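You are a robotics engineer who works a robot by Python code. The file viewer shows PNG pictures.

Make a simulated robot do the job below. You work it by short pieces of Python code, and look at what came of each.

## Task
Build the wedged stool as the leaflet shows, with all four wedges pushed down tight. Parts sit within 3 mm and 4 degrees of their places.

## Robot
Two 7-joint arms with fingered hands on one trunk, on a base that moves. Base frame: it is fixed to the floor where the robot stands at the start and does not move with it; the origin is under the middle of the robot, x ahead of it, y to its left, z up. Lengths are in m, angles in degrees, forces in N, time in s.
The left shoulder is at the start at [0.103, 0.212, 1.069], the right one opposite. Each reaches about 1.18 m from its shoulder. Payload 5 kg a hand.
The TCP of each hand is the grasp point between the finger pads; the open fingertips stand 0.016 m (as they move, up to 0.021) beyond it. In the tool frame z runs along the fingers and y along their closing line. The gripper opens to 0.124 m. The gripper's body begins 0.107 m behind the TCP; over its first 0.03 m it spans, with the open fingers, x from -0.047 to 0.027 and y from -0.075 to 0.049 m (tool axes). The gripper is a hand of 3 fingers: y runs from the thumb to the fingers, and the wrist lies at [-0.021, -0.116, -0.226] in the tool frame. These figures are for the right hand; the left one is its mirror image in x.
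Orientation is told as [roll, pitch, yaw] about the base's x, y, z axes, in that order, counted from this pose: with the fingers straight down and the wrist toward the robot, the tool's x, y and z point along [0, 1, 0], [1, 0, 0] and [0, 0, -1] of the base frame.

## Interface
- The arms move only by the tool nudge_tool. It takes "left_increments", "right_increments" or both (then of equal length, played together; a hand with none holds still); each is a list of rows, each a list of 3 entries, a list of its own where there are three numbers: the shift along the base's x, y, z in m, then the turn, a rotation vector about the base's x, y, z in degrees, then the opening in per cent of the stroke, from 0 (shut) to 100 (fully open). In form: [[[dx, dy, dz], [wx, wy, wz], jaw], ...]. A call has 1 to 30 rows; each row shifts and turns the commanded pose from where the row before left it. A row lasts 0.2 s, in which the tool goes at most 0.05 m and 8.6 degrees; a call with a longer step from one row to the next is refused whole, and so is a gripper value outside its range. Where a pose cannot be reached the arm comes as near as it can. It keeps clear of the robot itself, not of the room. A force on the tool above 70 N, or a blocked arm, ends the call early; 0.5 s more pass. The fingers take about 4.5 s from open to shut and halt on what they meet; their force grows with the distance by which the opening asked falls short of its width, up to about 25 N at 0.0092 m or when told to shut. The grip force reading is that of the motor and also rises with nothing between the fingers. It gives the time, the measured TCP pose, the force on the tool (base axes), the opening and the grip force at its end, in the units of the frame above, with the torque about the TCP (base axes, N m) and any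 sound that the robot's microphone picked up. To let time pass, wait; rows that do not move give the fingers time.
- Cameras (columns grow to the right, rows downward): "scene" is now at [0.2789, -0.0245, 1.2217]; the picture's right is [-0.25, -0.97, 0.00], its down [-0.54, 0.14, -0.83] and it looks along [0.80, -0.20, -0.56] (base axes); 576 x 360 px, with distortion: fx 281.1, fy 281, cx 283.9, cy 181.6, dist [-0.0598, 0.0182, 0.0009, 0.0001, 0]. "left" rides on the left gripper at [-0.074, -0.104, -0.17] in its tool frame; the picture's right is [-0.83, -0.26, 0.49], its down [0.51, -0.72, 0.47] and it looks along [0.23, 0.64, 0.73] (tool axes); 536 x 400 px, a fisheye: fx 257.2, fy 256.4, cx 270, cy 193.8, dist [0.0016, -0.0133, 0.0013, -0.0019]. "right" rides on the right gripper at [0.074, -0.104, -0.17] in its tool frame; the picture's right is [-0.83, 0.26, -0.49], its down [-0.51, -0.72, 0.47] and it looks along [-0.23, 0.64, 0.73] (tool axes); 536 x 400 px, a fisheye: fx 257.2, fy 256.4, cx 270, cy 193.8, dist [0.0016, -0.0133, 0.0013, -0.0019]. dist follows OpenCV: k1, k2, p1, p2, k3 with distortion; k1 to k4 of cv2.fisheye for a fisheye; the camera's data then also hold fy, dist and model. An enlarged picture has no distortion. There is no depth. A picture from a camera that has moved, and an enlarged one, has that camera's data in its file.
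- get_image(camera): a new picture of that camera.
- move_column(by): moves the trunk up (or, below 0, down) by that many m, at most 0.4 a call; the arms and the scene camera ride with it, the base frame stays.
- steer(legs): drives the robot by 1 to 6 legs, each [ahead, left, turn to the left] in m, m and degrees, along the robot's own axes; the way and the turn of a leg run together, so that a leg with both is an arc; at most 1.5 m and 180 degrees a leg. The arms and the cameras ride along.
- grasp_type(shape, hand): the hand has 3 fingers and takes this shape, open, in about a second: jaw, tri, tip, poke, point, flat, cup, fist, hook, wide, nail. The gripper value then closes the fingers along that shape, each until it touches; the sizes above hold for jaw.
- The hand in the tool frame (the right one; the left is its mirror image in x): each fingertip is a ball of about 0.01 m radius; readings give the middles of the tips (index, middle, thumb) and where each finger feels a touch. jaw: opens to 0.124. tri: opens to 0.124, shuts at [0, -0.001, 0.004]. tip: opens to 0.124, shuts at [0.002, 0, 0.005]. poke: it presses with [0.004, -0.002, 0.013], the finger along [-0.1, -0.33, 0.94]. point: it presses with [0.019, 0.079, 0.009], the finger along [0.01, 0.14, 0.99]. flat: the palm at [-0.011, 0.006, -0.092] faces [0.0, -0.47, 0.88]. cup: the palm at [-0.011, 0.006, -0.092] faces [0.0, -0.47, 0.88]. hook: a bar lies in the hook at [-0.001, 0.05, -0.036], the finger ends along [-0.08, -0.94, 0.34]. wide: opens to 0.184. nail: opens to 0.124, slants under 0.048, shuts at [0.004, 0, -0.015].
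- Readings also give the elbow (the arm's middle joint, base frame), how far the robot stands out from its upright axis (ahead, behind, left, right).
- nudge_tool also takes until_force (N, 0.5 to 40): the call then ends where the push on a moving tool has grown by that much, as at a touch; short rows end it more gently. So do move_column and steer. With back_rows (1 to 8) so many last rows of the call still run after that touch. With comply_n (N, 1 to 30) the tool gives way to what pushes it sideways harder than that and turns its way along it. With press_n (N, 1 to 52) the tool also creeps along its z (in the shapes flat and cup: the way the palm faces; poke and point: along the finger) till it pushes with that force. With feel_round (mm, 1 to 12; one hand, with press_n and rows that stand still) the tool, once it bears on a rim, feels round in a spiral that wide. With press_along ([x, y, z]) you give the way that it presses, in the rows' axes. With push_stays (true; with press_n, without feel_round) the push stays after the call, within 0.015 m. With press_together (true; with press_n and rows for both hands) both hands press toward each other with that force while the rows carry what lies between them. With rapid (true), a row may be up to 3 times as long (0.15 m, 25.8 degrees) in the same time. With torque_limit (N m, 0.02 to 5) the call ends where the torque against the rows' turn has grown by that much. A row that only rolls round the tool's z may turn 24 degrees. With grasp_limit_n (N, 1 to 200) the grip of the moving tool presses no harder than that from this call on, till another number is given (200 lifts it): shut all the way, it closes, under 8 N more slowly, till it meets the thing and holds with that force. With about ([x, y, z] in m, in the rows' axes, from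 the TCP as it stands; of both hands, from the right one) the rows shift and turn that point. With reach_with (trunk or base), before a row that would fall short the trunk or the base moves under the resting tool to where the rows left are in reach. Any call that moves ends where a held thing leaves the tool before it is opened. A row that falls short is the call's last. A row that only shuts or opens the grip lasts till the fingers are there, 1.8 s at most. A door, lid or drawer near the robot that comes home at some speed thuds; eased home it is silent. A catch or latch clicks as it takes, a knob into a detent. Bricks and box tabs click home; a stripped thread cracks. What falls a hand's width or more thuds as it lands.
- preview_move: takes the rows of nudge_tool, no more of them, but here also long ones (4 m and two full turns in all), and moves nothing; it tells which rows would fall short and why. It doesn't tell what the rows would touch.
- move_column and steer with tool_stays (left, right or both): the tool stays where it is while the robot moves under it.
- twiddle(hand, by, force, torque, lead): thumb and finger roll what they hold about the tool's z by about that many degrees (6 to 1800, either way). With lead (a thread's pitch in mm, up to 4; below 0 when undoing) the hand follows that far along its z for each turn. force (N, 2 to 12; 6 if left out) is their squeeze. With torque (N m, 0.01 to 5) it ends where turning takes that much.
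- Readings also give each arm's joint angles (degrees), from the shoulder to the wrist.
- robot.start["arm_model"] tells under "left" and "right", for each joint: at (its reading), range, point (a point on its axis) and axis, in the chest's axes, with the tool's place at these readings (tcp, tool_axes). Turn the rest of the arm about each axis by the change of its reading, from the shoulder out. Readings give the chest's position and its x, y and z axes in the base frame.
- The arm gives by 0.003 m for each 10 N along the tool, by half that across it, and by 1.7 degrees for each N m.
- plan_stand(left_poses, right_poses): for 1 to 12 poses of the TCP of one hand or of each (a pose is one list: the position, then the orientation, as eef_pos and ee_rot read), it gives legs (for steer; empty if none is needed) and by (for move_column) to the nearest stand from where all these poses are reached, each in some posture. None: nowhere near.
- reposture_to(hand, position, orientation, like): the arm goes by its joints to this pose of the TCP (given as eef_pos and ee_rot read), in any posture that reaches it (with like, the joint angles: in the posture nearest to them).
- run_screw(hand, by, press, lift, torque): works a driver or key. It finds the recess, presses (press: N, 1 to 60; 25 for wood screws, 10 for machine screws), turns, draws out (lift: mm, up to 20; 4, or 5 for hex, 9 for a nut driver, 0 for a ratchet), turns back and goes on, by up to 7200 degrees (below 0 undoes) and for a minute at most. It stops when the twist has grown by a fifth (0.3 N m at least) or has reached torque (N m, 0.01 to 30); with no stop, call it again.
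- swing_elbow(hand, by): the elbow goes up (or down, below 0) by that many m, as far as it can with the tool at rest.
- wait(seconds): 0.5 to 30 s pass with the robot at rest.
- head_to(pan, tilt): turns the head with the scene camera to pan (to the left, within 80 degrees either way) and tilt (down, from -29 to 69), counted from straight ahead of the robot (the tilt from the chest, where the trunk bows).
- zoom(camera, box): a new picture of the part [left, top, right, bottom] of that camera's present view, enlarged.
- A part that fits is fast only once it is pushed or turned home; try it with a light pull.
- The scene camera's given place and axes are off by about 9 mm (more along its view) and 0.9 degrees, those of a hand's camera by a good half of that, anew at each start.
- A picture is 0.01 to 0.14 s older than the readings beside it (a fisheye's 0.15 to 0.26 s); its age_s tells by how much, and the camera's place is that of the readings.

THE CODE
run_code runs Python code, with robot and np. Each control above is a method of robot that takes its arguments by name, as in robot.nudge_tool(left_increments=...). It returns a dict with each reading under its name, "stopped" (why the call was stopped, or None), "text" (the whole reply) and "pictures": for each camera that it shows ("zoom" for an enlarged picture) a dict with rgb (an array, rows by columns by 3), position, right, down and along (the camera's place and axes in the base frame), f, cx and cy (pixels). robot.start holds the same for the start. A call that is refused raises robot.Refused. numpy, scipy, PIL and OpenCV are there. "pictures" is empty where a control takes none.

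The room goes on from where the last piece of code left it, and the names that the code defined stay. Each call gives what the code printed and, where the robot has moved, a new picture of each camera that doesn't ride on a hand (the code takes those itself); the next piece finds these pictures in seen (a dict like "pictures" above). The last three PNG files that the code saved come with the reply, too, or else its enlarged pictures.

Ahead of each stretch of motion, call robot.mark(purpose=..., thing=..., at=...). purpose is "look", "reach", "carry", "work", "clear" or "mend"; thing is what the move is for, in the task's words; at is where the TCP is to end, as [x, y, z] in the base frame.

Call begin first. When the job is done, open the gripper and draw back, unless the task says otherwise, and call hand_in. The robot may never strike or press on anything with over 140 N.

Request:
begin()

```text
The code runs in /workdir/runs/start0.
time_s: 0.0
left_eef_pos: [0.8001, 0.1593, 1.0976]
left_ee_rot: [0.0, -0.1, 0.0]
left_contact_force: [0.9, 0.8, -0.1]
left_moment: [-0.04, 0.02, 0.0]
left_finger_gap: 0.1235
left_gripper_force: 0.1
left_shape: jaw
left_fingertips: [[-0.0095, 0.0706, 0.0037], [0.0153, 0.0721, 0.005], [0.0, -0.0719, 0.003]]
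left_joint angles: [113.1, 29.5, -35.4, 101.8, 48.4, -115.2, 41.0]
left_elbow: [0.5228, 0.4282, 0.9934]
right_eef_pos: [0.6074, -0.5684, 1.1622]
right_ee_rot: [0.0, -0.1, 0.0]
right_contact_force: [0.2, -0.3, 1.2]
right_moment: [0.01, -0.02, -0.01]
right_finger_gap: 0.1237
right_gripper_force: 0.1
right_shape: jaw
right_fingertips: [[0.0088, 0.0711, 0.0031], [-0.0162, 0.0719, 0.0054], [-0.0002, -0.072, 0.0018]]
right_joint angles: [42.3, 98.1, 28.3, 103.0, 95.9, -85.0, 16.9]
right_elbow: [0.1257, -0.6828, 1.1592]
trunk travel left (down, up): [-0.257, 0.306]
robot x, y, heading: [-0.0009, 0.0028, -0.0]
stands out: [0.896, 0.299, 0.523, 0.761]
chest position: [0.0875, 0.0001, 1.0809]
chest axes: [[0.7984, 0.0, -0.6021], [0.0, 1.0, 0.0], [0.6021, 0.0, 0.7984]]
head pan, tilt: [-14.3, 34.1]
at 0 s; pictures: scene
```

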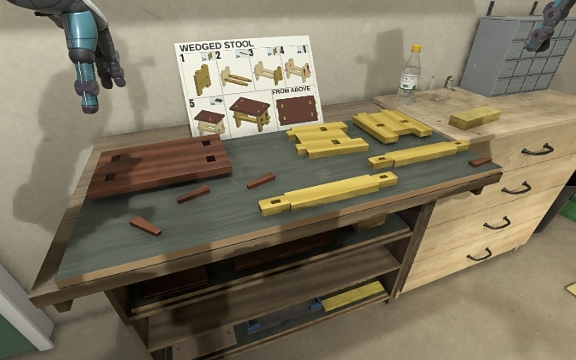

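```python
print(robot.start.keys())
p=robot.start['pictures']['scene']
print({k:v for k,v in p.items() if k!='rgb'})
r=robot.zoom(camera='scene',box=[170,30,330,140])
print(r['text'])
print({k:v for k,v in r['pictures']['zoom'].items() if k!='rgb'}, r['pictures']['zoom']['rgb'].shape)
print(robot.start['arm_model'])
```

```text
dict_keys(['stopped', 'text', 'time_s', 'left_eef_pos', 'left_ee_rot', 'left_contact_force', 'left_moment', 'left_finger_gap', 'left_gripper_force', 'left_shape', 'left_fingertips', 'left_joint angles', 'left_elbow', 'right_eef_pos', 'right_ee_rot', 'right_contact_force', 'right_moment', 'right_finger_gap', 'right_gripper_force', 'right_shape', 'right_fingertips', 'right_joint angles', 'right_elbow', 'trunk travel left (down, up)', 'robot x, y, heading', 'stands out', 'chest position', 'chest axes', 'head pan, tilt', 'pictures', 'arm_model'])
{'position': array([ 0.2789, -0.0245,  1.2217]), 'right': array([-0.2477, -0.9688,  0.    ]), 'down': array([-0.5439,  0.139 , -0.8276]), 'along': array([ 0.8018, -0.205 , -0.5614]), 'f': 281.1, 'cx': 283.9, 'cy': 181.6, 'fy': 281.0, 'dist': array([-0.0598,  0.0182,  0.0009,  0.0001,  0.    ]), 'model': 'radial', 'age_s': 0.023}
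3.14 times; it has an f, cx and cy of its own
{'position': array([ 0.2789, -0.0245,  1.2217]), 'right': array([-0.2477, -0.9688,  0.    ]), 'down': array([-0.5439,  0.139 , -0.8276]), 'along': array([ 0.8018, -0.205 , -0.5614]), 'f': 883.7, 'cx': 397.8, 'cy': 489.6, 'age_s': 0.023} (358, 576, 3)
{'left': {'at': [113.09, 29.51, -35.36, 101.84, 48.38, -115.17, 41.01], 'range': [[-66.0, 170.0], [-23.0, 147.0], [-147.0, 147.0], [2.0, 144.0], [-164.0, 164.0], [-115.0, 115.0], [-172.0, 172.0]], 'point': [[0.02, 0.1279, 0.0], [0.02, 0.2117, 0.0], [0.1349, 0.2824, 0.049], [0.4009, 0.4293, 0.1942], [0.3974, 0.359, 0.3219], [0.3312, 0.1806, 0.5542], [0.3841, 0.1807, 0.5391]], 'axis': [[0.0, -1.0, 0.0], [-0.3922, 0.0, 0.9199], [-0.8005, -0.4926, -0.3413], [0.5965, -0.7097, -0.3748], [0.2206, 0.5939, -0.7737], [-0.1807, -0.7546, -0.6308], [-0.9613, -0.0001, 0.2755]], 'slides': [False, False, False, False, False, False, False], 'tcp': [0.5594, 0.1593, 0.4438], 'tool_axes': [[-0.0002, 1.0, -0.0001], [0.7986, 0.0002, 0.6019], [0.6019, 0.0, -0.7986]]}, 'right': {'at': [42.33, 98.11, 28.34, 103.03, 95.9, -84.96, 16.87], 'range': [[-66.0, 170.0], [-23.0, 147.0], [-147.0, 147.0], [2.0, 144.0], [-164.0, 164.0], [-115.0, 115.0], [-172.0, 172.0]], 'point': [[0.02, -0.128, 0.0], [0.02, -0.2117, 0.0], [0.0064, -0.3538, 0.015], [-0.0134, -0.683, 0.0836], [0.035, -0.6763, 0.221], [0.1392, -0.5897, 0.489], [0.1921, -0.5897, 0.4738]], 'axis': [[0.0, -1.0, 0.0], [-0.7392, 0.0, -0.6734], [-0.095, -0.99, 0.1043], [-0.9377, 0.1241, 0.3245], [0.347, 0.2884, 0.8924], [0.0793, -0.9571, 0.2785], [0.9614, -0.0004, -0.2752]], 'slides': [False, False, False, False, False, False, False], 'tcp': [0.3674, -0.5684, 0.3787], 'tool_axes': [[0.0006, 1.0, 0.0004], [0.7983, -0.0007, 0.6022], [0.6022, 0.0, -0.7983]]}}
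at 0 s; pictures: 002_zoom.png
```

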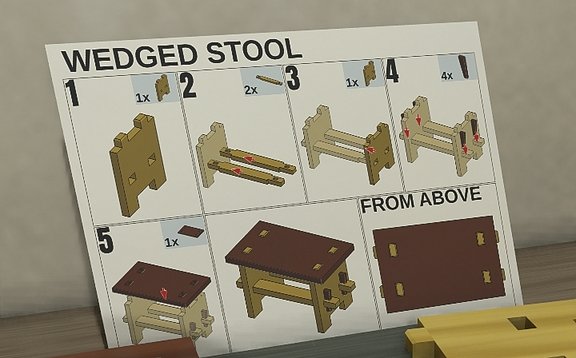

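```python
from PIL import Image
import cv2
def save(a,n,s=1):
    if s!=1: a=cv2.resize(a,None,fx=s,fy=s,interpolation=cv2.INTER_CUBIC)
    Image.fromarray(a).save(n)
def zoom(box,cam='scene'):
    return robot.zoom(camera=cam,box=box)['pictures']['zoom']
a=zoom([175,45,255,100]); b=zoom([240,40,320,95]); c=zoom([185,85,285,140])
save(a['rgb'],'a.png',2);save(b['rgb'],'b.png',2);save(c['rgb'],'c.png',2)
```

```text
at 0 s; pictures: a.png, b.png, c.png
```

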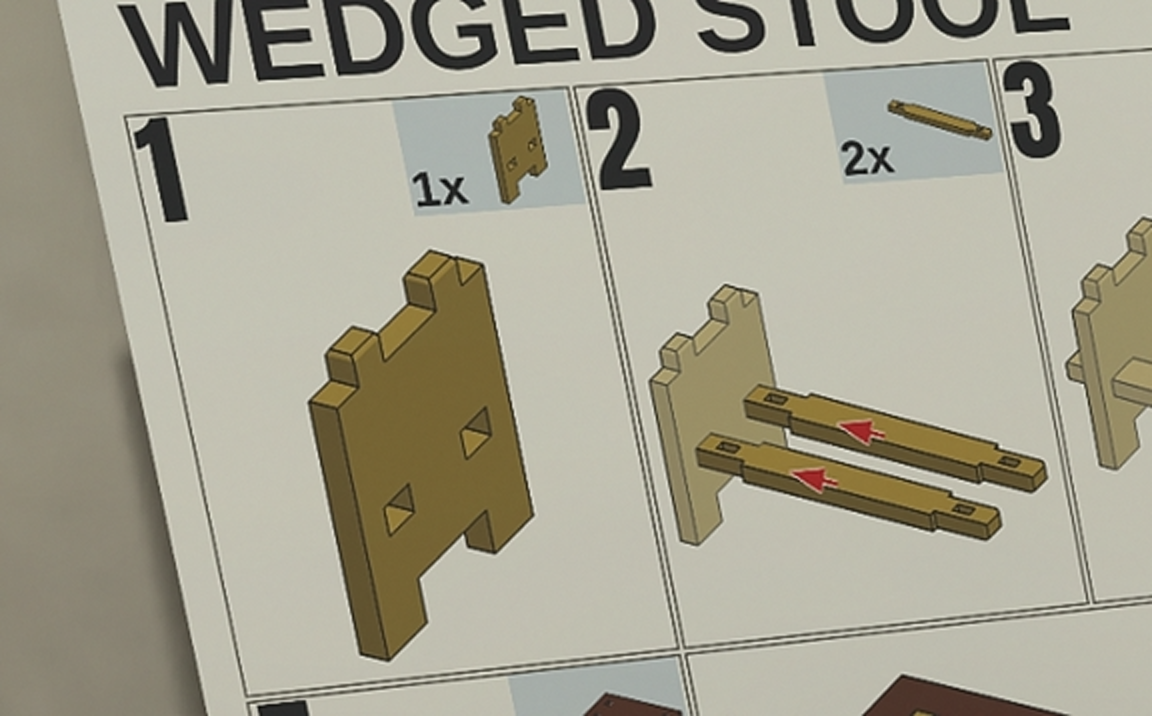

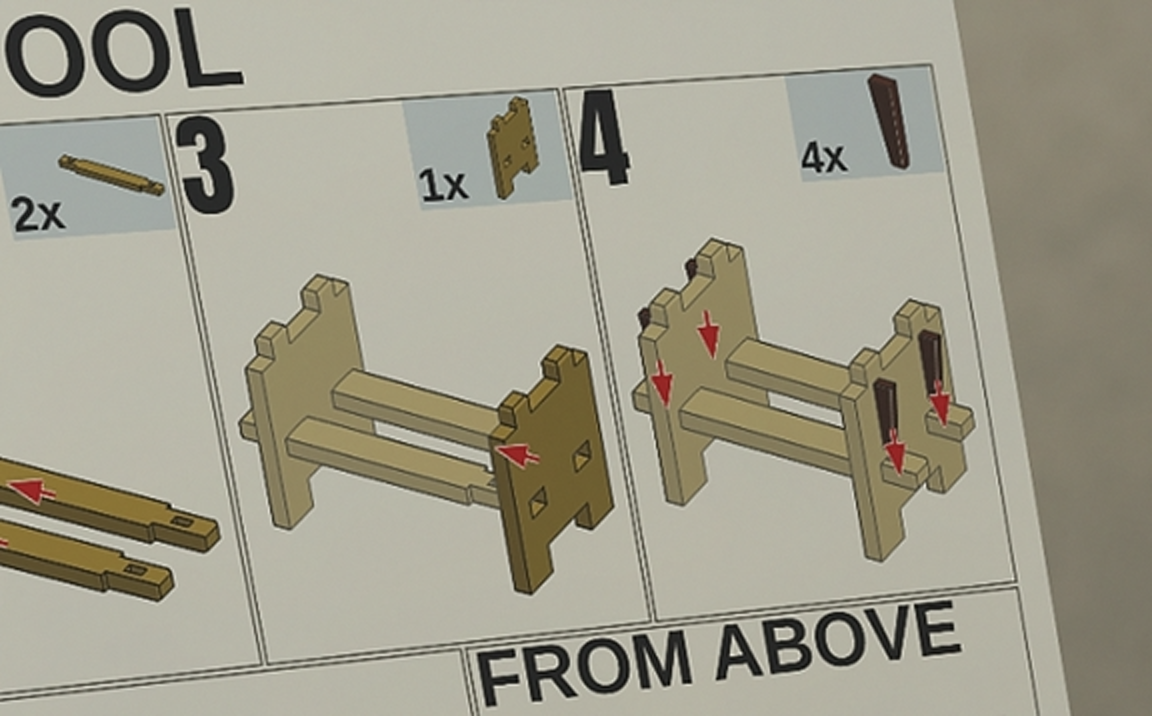

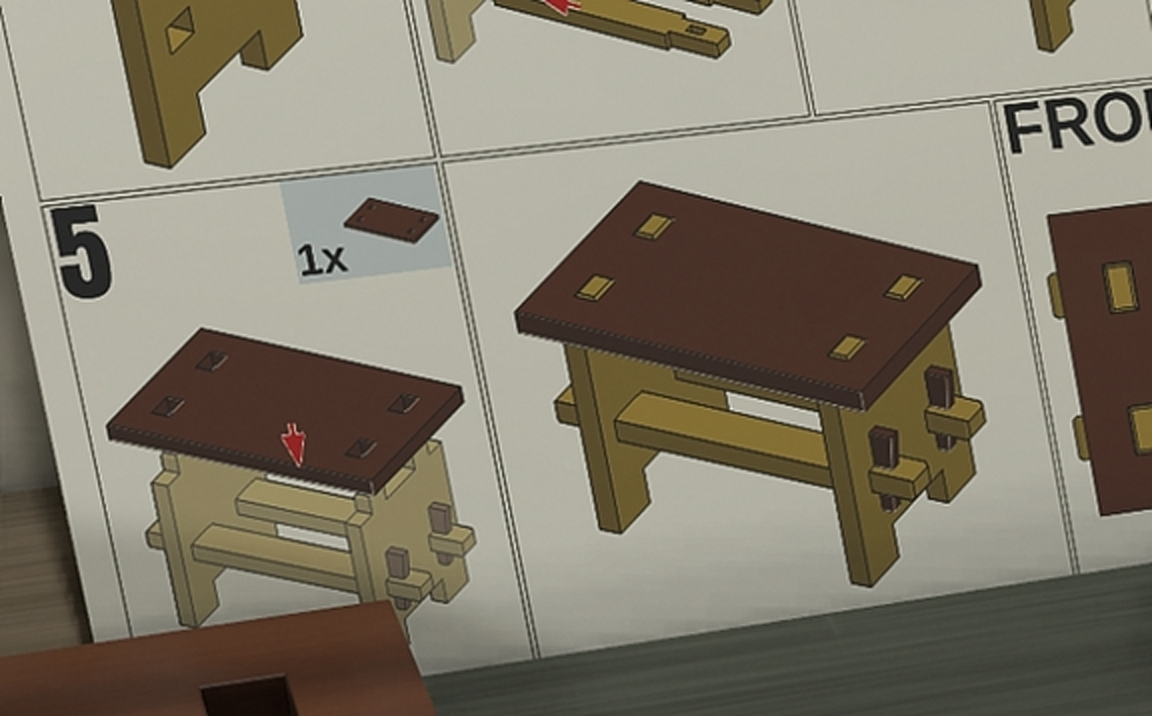

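```python
Z={}
Z['e1']=zoom([280,110,376,170]); Z['e2']=zoom([345,95,441,155]); Z['r1']=zoom([250,145,410,235])
save(Z['e1']['rgb'],'a.png',2);save(Z['e2']['rgb'],'b.png',2);save(Z['r1']['rgb'],'c.png',2)
```

```text
at 0 s; pictures: a.png, b.png, c.png
```

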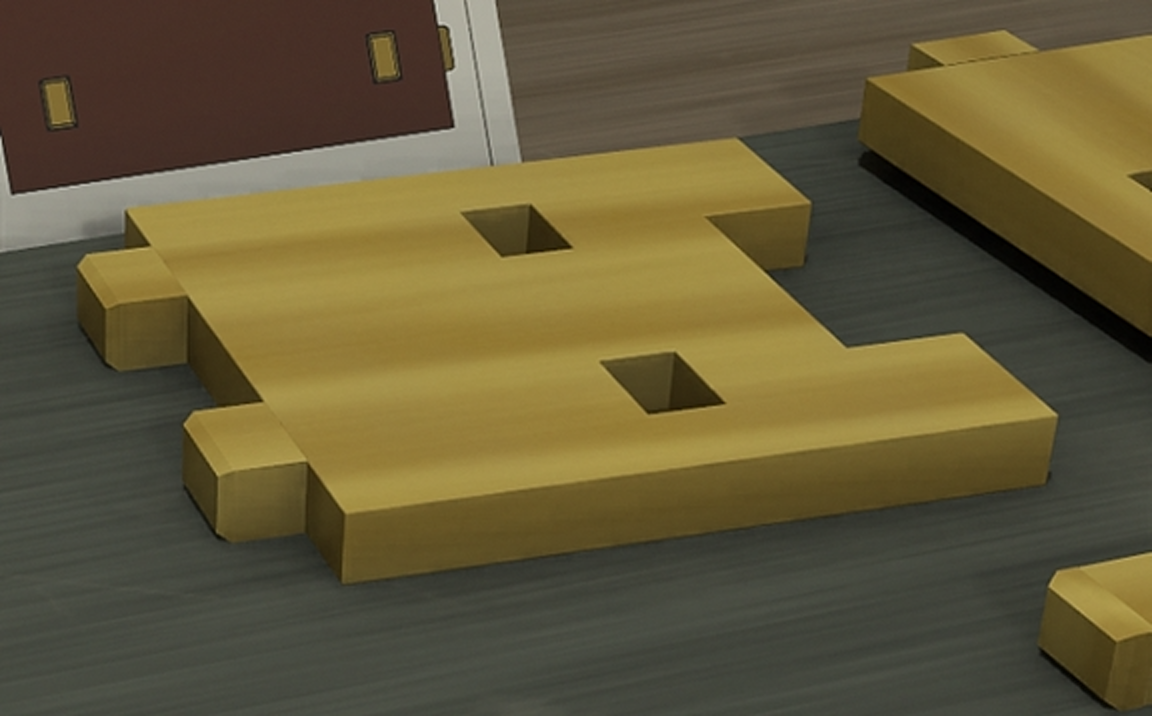

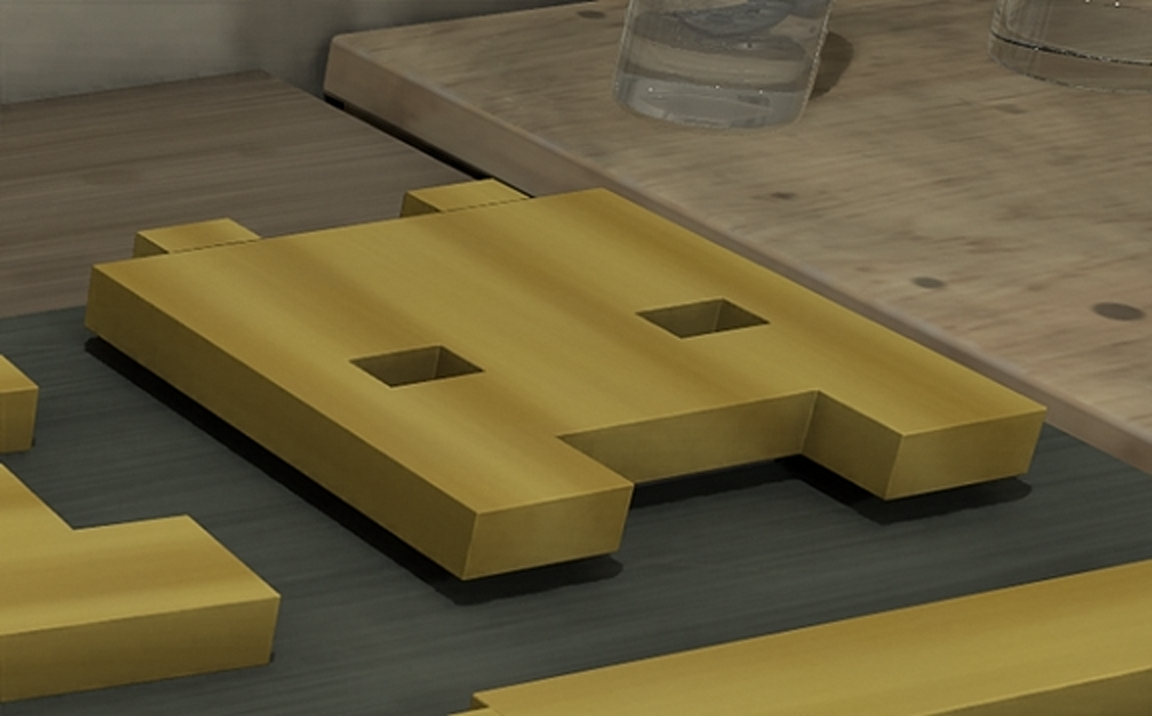

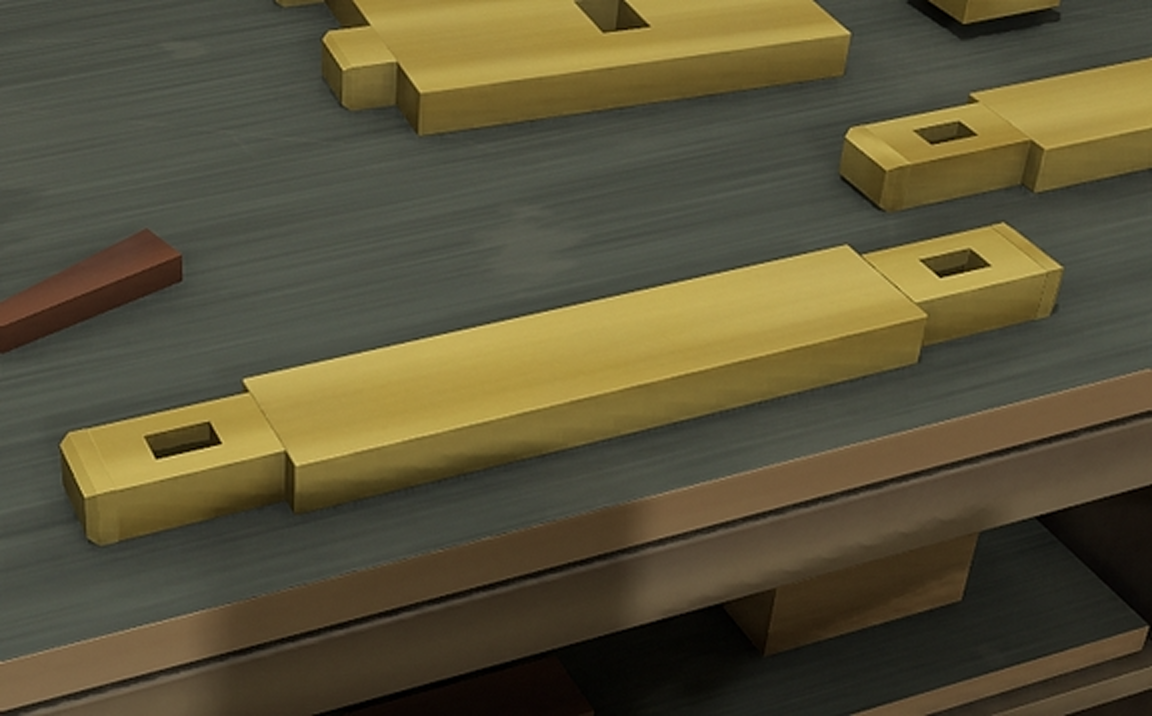

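```python
Z['seat']=zoom([80,125,240,215]); Z['w']=zoom([120,160,280,250]); Z['r2']=zoom([360,110,510,200])
save(Z['seat']['rgb'],'a.png',2);save(Z['w']['rgb'],'b.png',2);save(Z['r2']['rgb'],'c.png',2)
```

```text
at 0 s; pictures: a.png, b.png, c.png
```

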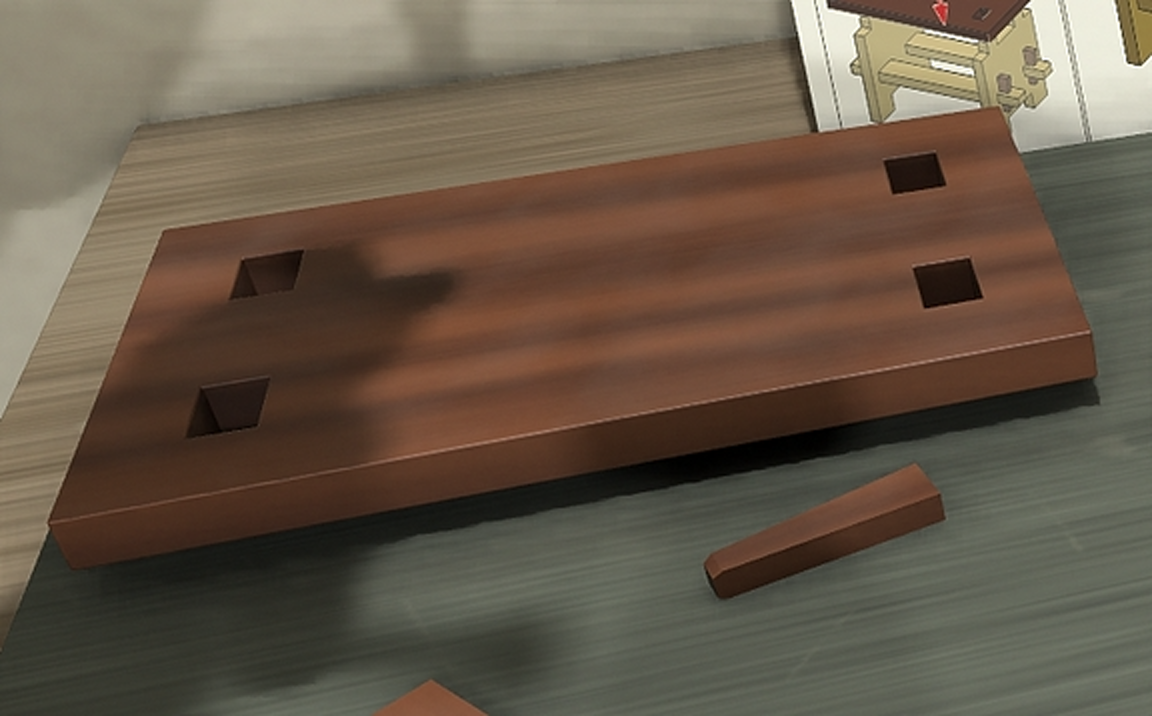

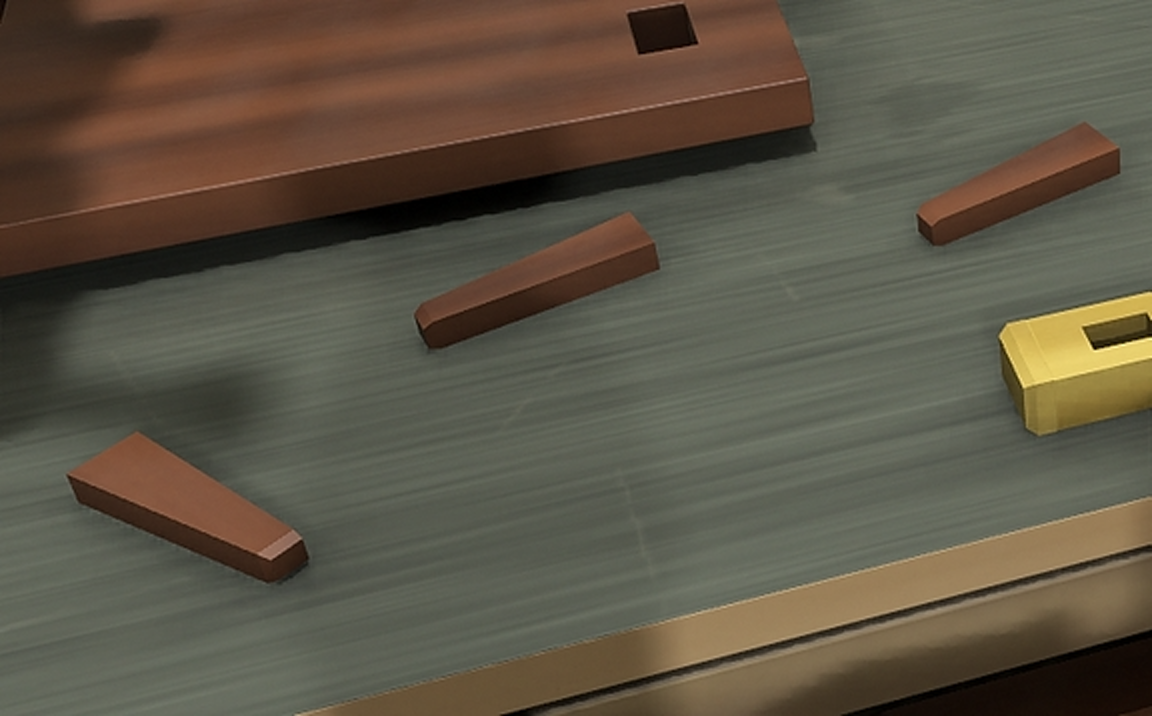

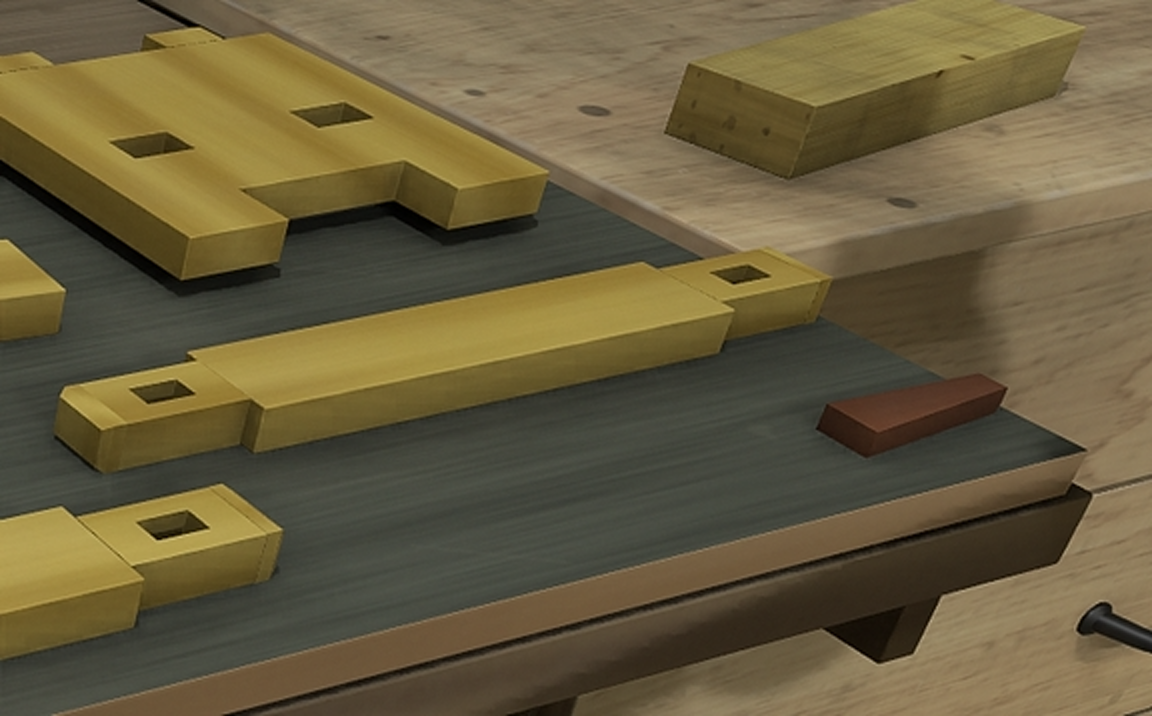

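```python
L0=robot.get_image(camera='left')['pictures']['left']; R0=robot.get_image(camera='right')['pictures']['right']; S0=robot.get_image(camera='scene')['pictures']['scene']
save(L0['rgb'],'a.png',2);save(R0['rgb'],'b.png',2);save(S0['rgb'],'c.png',2)
for p in (L0,R0): print({k:v for k,v in p.items() if k!='rgb'})
```

```text
{'position': array([0.6977, 0.0849, 1.2697]), 'right': array([-0.2625, -0.8295, -0.4931]), 'down': array([-0.7215,  0.5081, -0.4705]), 'along': array([ 0.6407,  0.2322, -0.7318]), 'f': 257.2, 'cx': 270.0, 'cy': 193.8, 'fy': 256.4, 'dist': array([ 0.0016, -0.0133,  0.0013, -0.0019]), 'model': 'fisheye', 'age_s': 0.229}
{'position': array([ 0.5057, -0.4948,  1.3333]), 'right': array([ 0.261, -0.83 ,  0.493]), 'down': array([-0.7217, -0.5069, -0.4714]), 'along': array([ 0.6412, -0.2326, -0.7313]), 'f': 257.2, 'cx': 270.0, 'cy': 193.8, 'fy': 256.4, 'dist': array([ 0.0016, -0.0133,  0.0013, -0.0019]), 'model': 'fisheye', 'age_s': 0.179}
at 0 s; pictures: a.png, b.png, c.png
```

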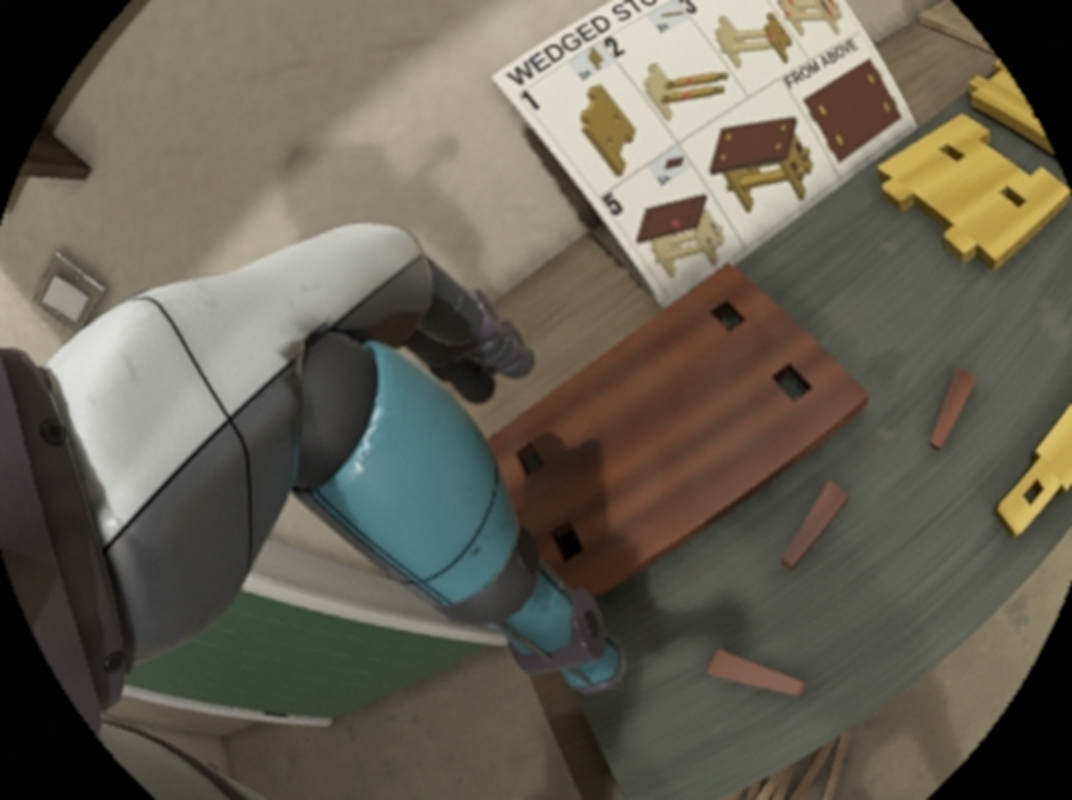

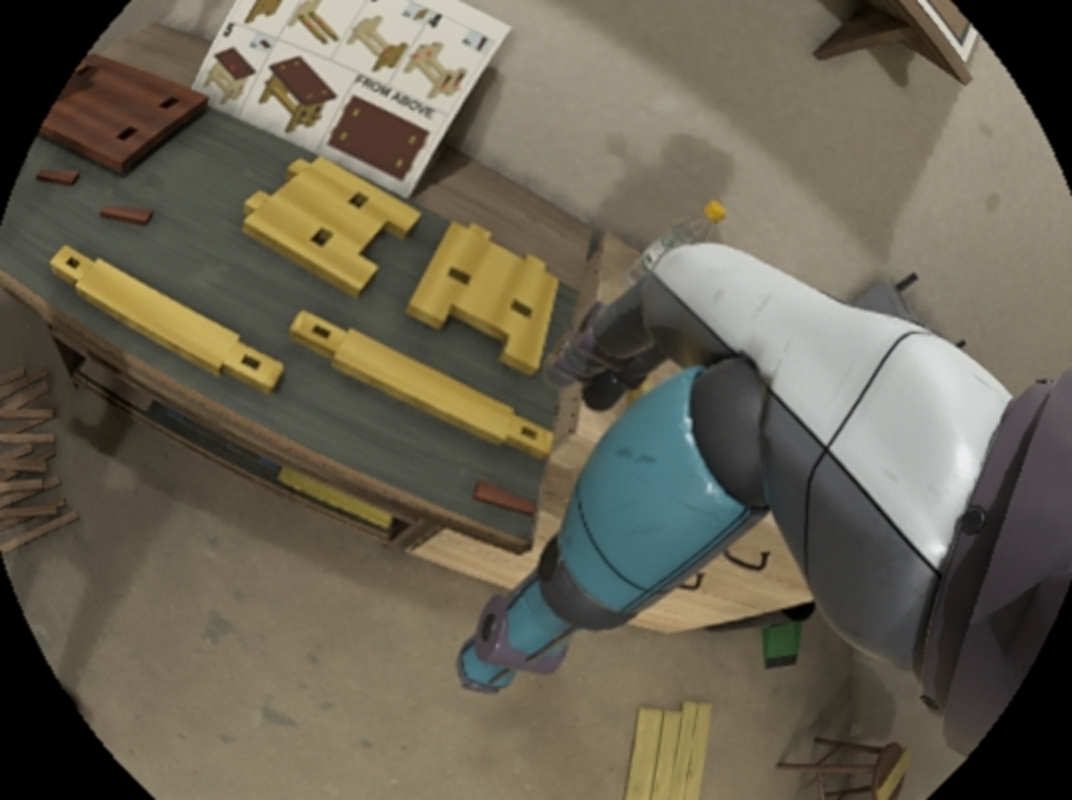

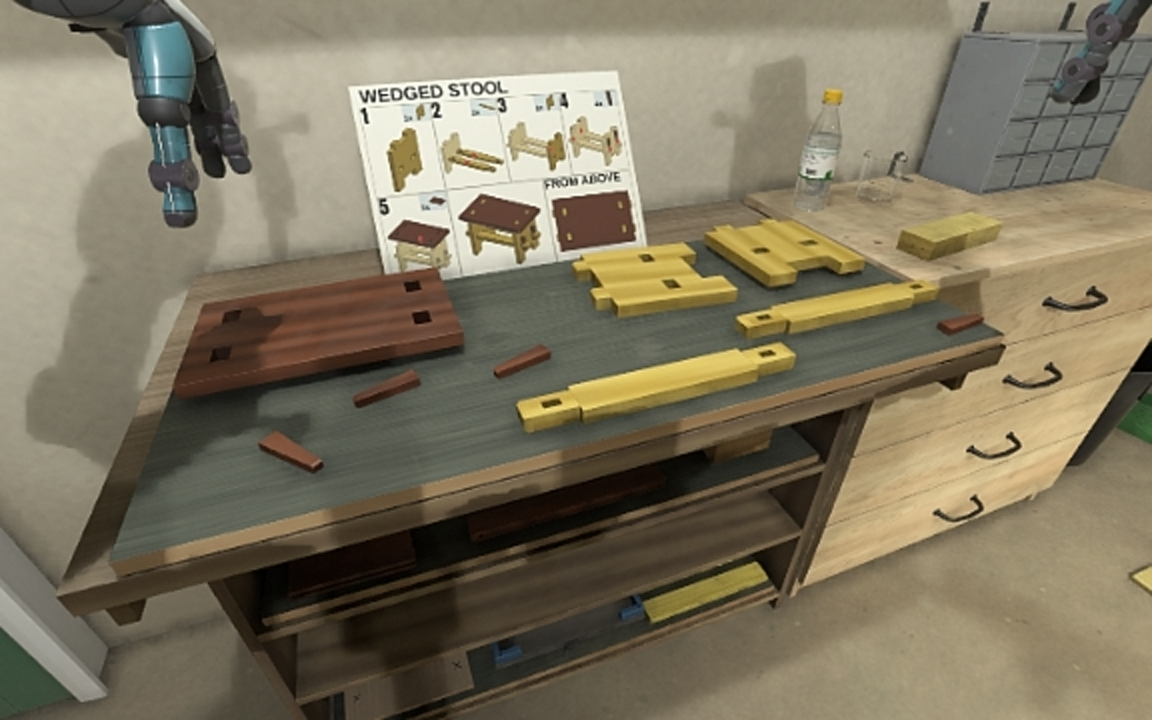

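```python
Z['Re']=zoom([110,65,290,200],'right'); Z['Rr']=zoom([15,110,165,215],'right'); Z['Rr2']=zoom([135,140,295,280],'right')
save(Z['Re']['rgb'],'a.png',2);save(Z['Rr']['rgb'],'b.png',2);save(Z['Rr2']['rgb'],'c.png',2)
for k in ('Re','Rr','Rr2'): print({kk:v for kk,v in Z[k].items() if kk!='rgb'},Z[k]['rgb'].shape)
```

```text
{'position': array([ 0.5057, -0.4948,  1.3333]), 'right': array([ 0.261, -0.83 ,  0.493]), 'down': array([-0.7217, -0.5069, -0.4714]), 'along': array([ 0.6412, -0.2326, -0.7313]), 'f': 601.4, 'cx': 484.7, 'cy': 455.2, 'age_s': 0.179} (536, 536, 3)
{'position': array([ 0.5057, -0.4948,  1.3333]), 'right': array([ 0.261, -0.83 ,  0.493]), 'down': array([-0.7217, -0.5069, -0.4714]), 'along': array([ 0.6412, -0.2326, -0.7313]), 'f': 423.3, 'cx': 719.4, 'cy': 358.6, 'age_s': 0.179} (536, 536, 3)
{'position': array([ 0.5057, -0.4948,  1.3333]), 'right': array([ 0.261, -0.83 ,  0.493]), 'down': array([-0.7217, -0.5069, -0.4714]), 'along': array([ 0.6412, -0.2326, -0.7313]), 'f': 756.7, 'cx': 459.0, 'cy': 209.9, 'age_s': 0.179} (536, 536, 3)
at 0 s; pictures: a.png, b.png, c.png
```

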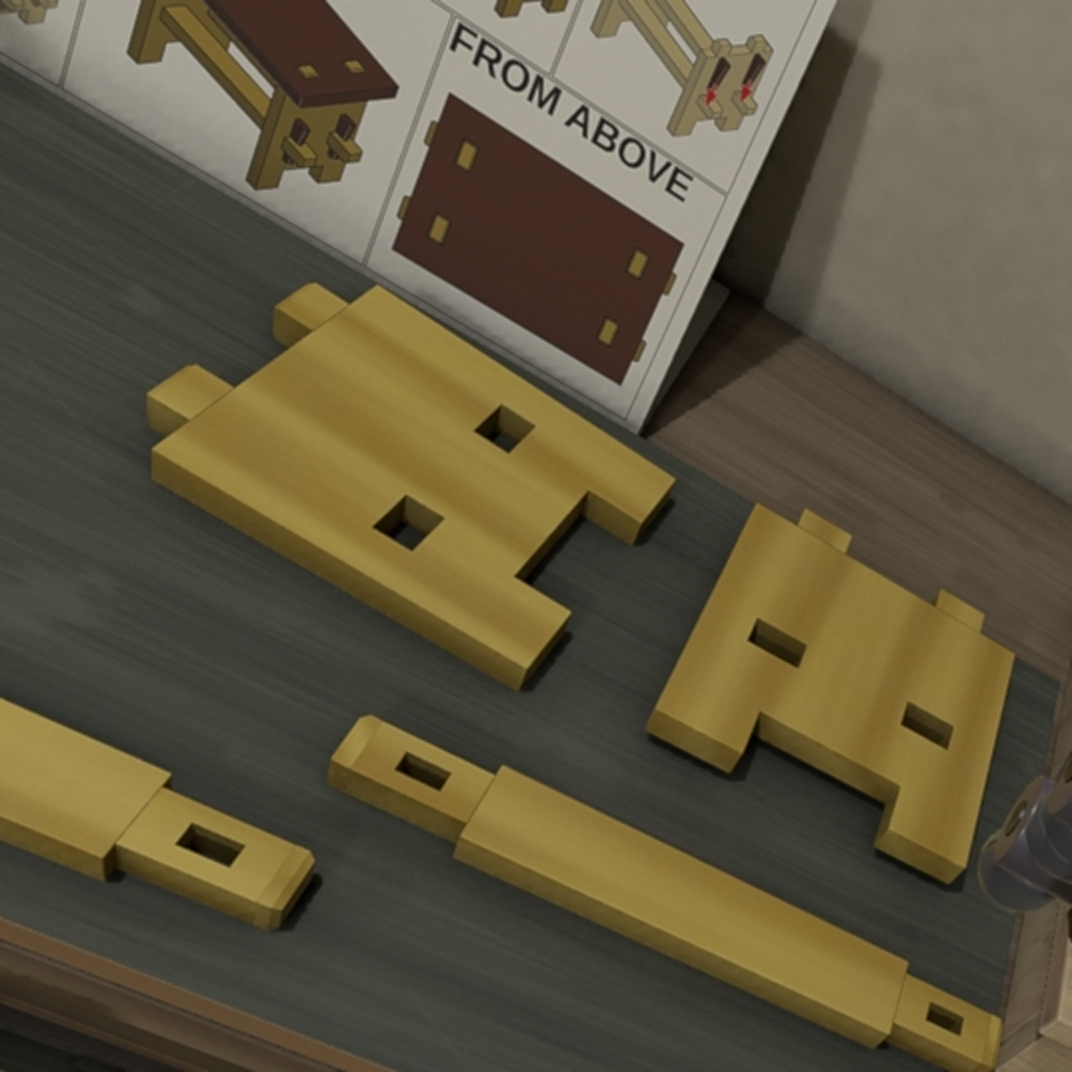

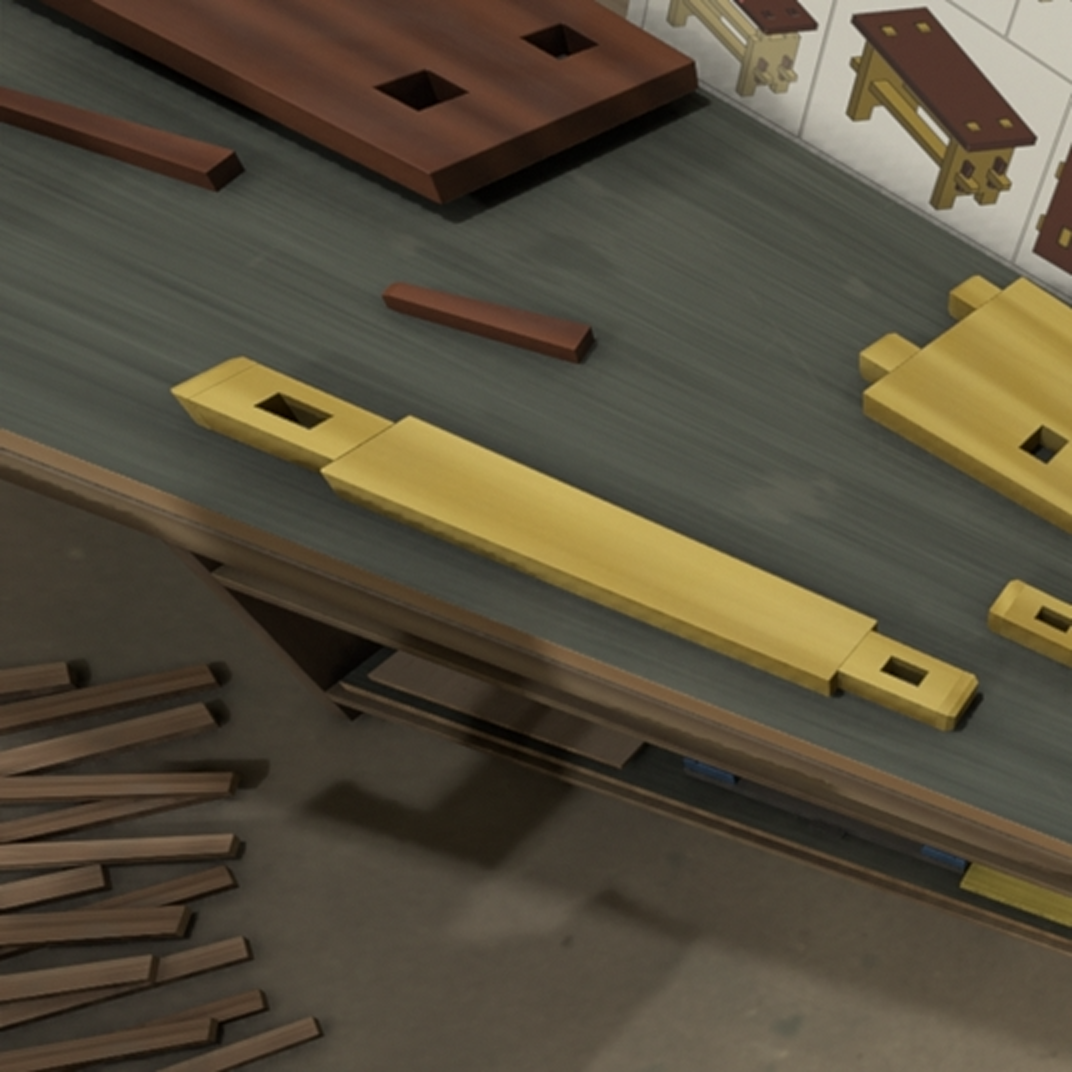

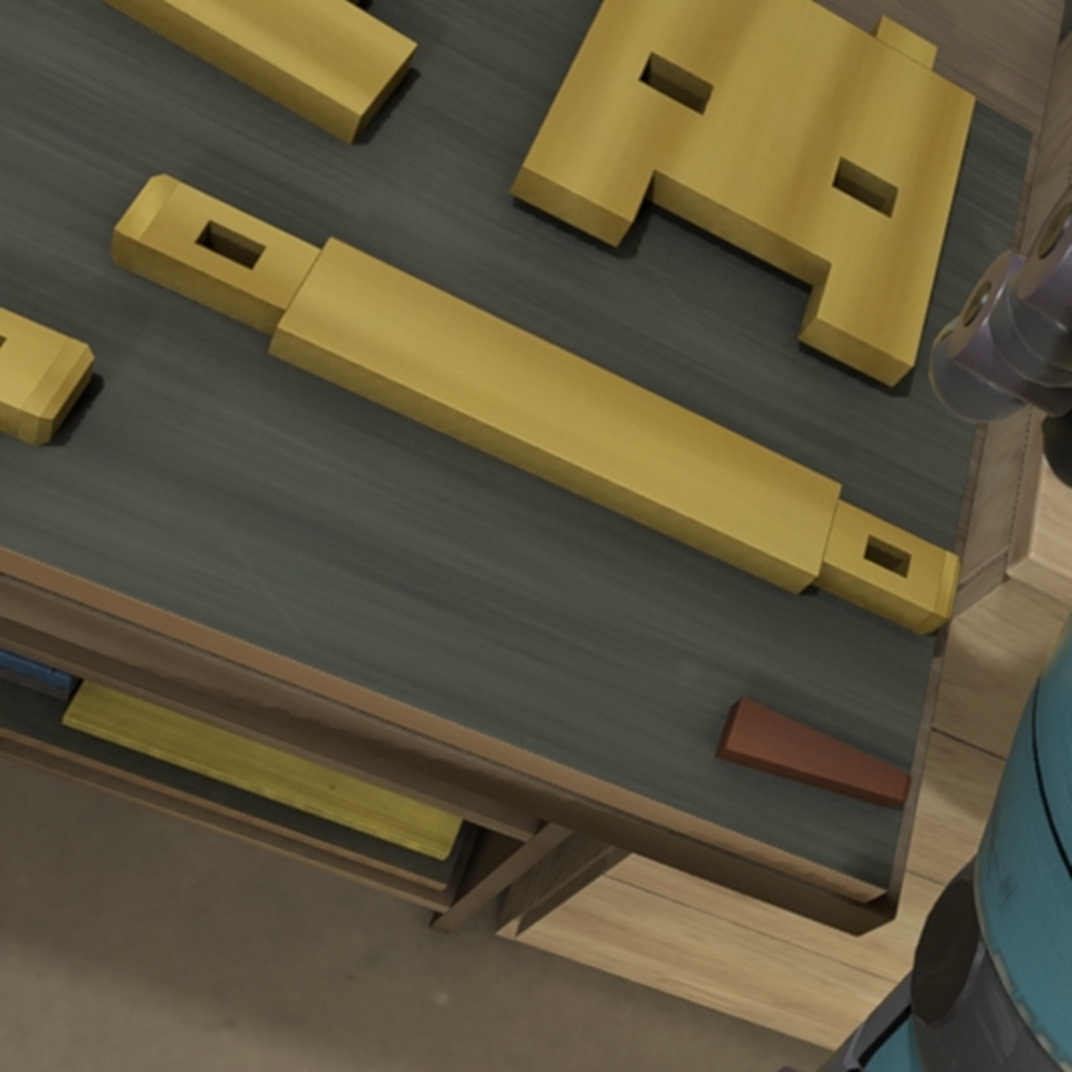

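```python
Z['Ls']=zoom([235,125,440,305],'left'); Z['Lw']=zoom([340,175,510,360],'left'); Z['Le']=zoom([425,35,536,145],'left')
save(Z['Ls']['rgb'],'a.png',2);save(Z['Lw']['rgb'],'b.png',2);save(Z['Le']['rgb'],'c.png',2)
```

```text
at 0 s; pictures: a.png, b.png, c.png
```

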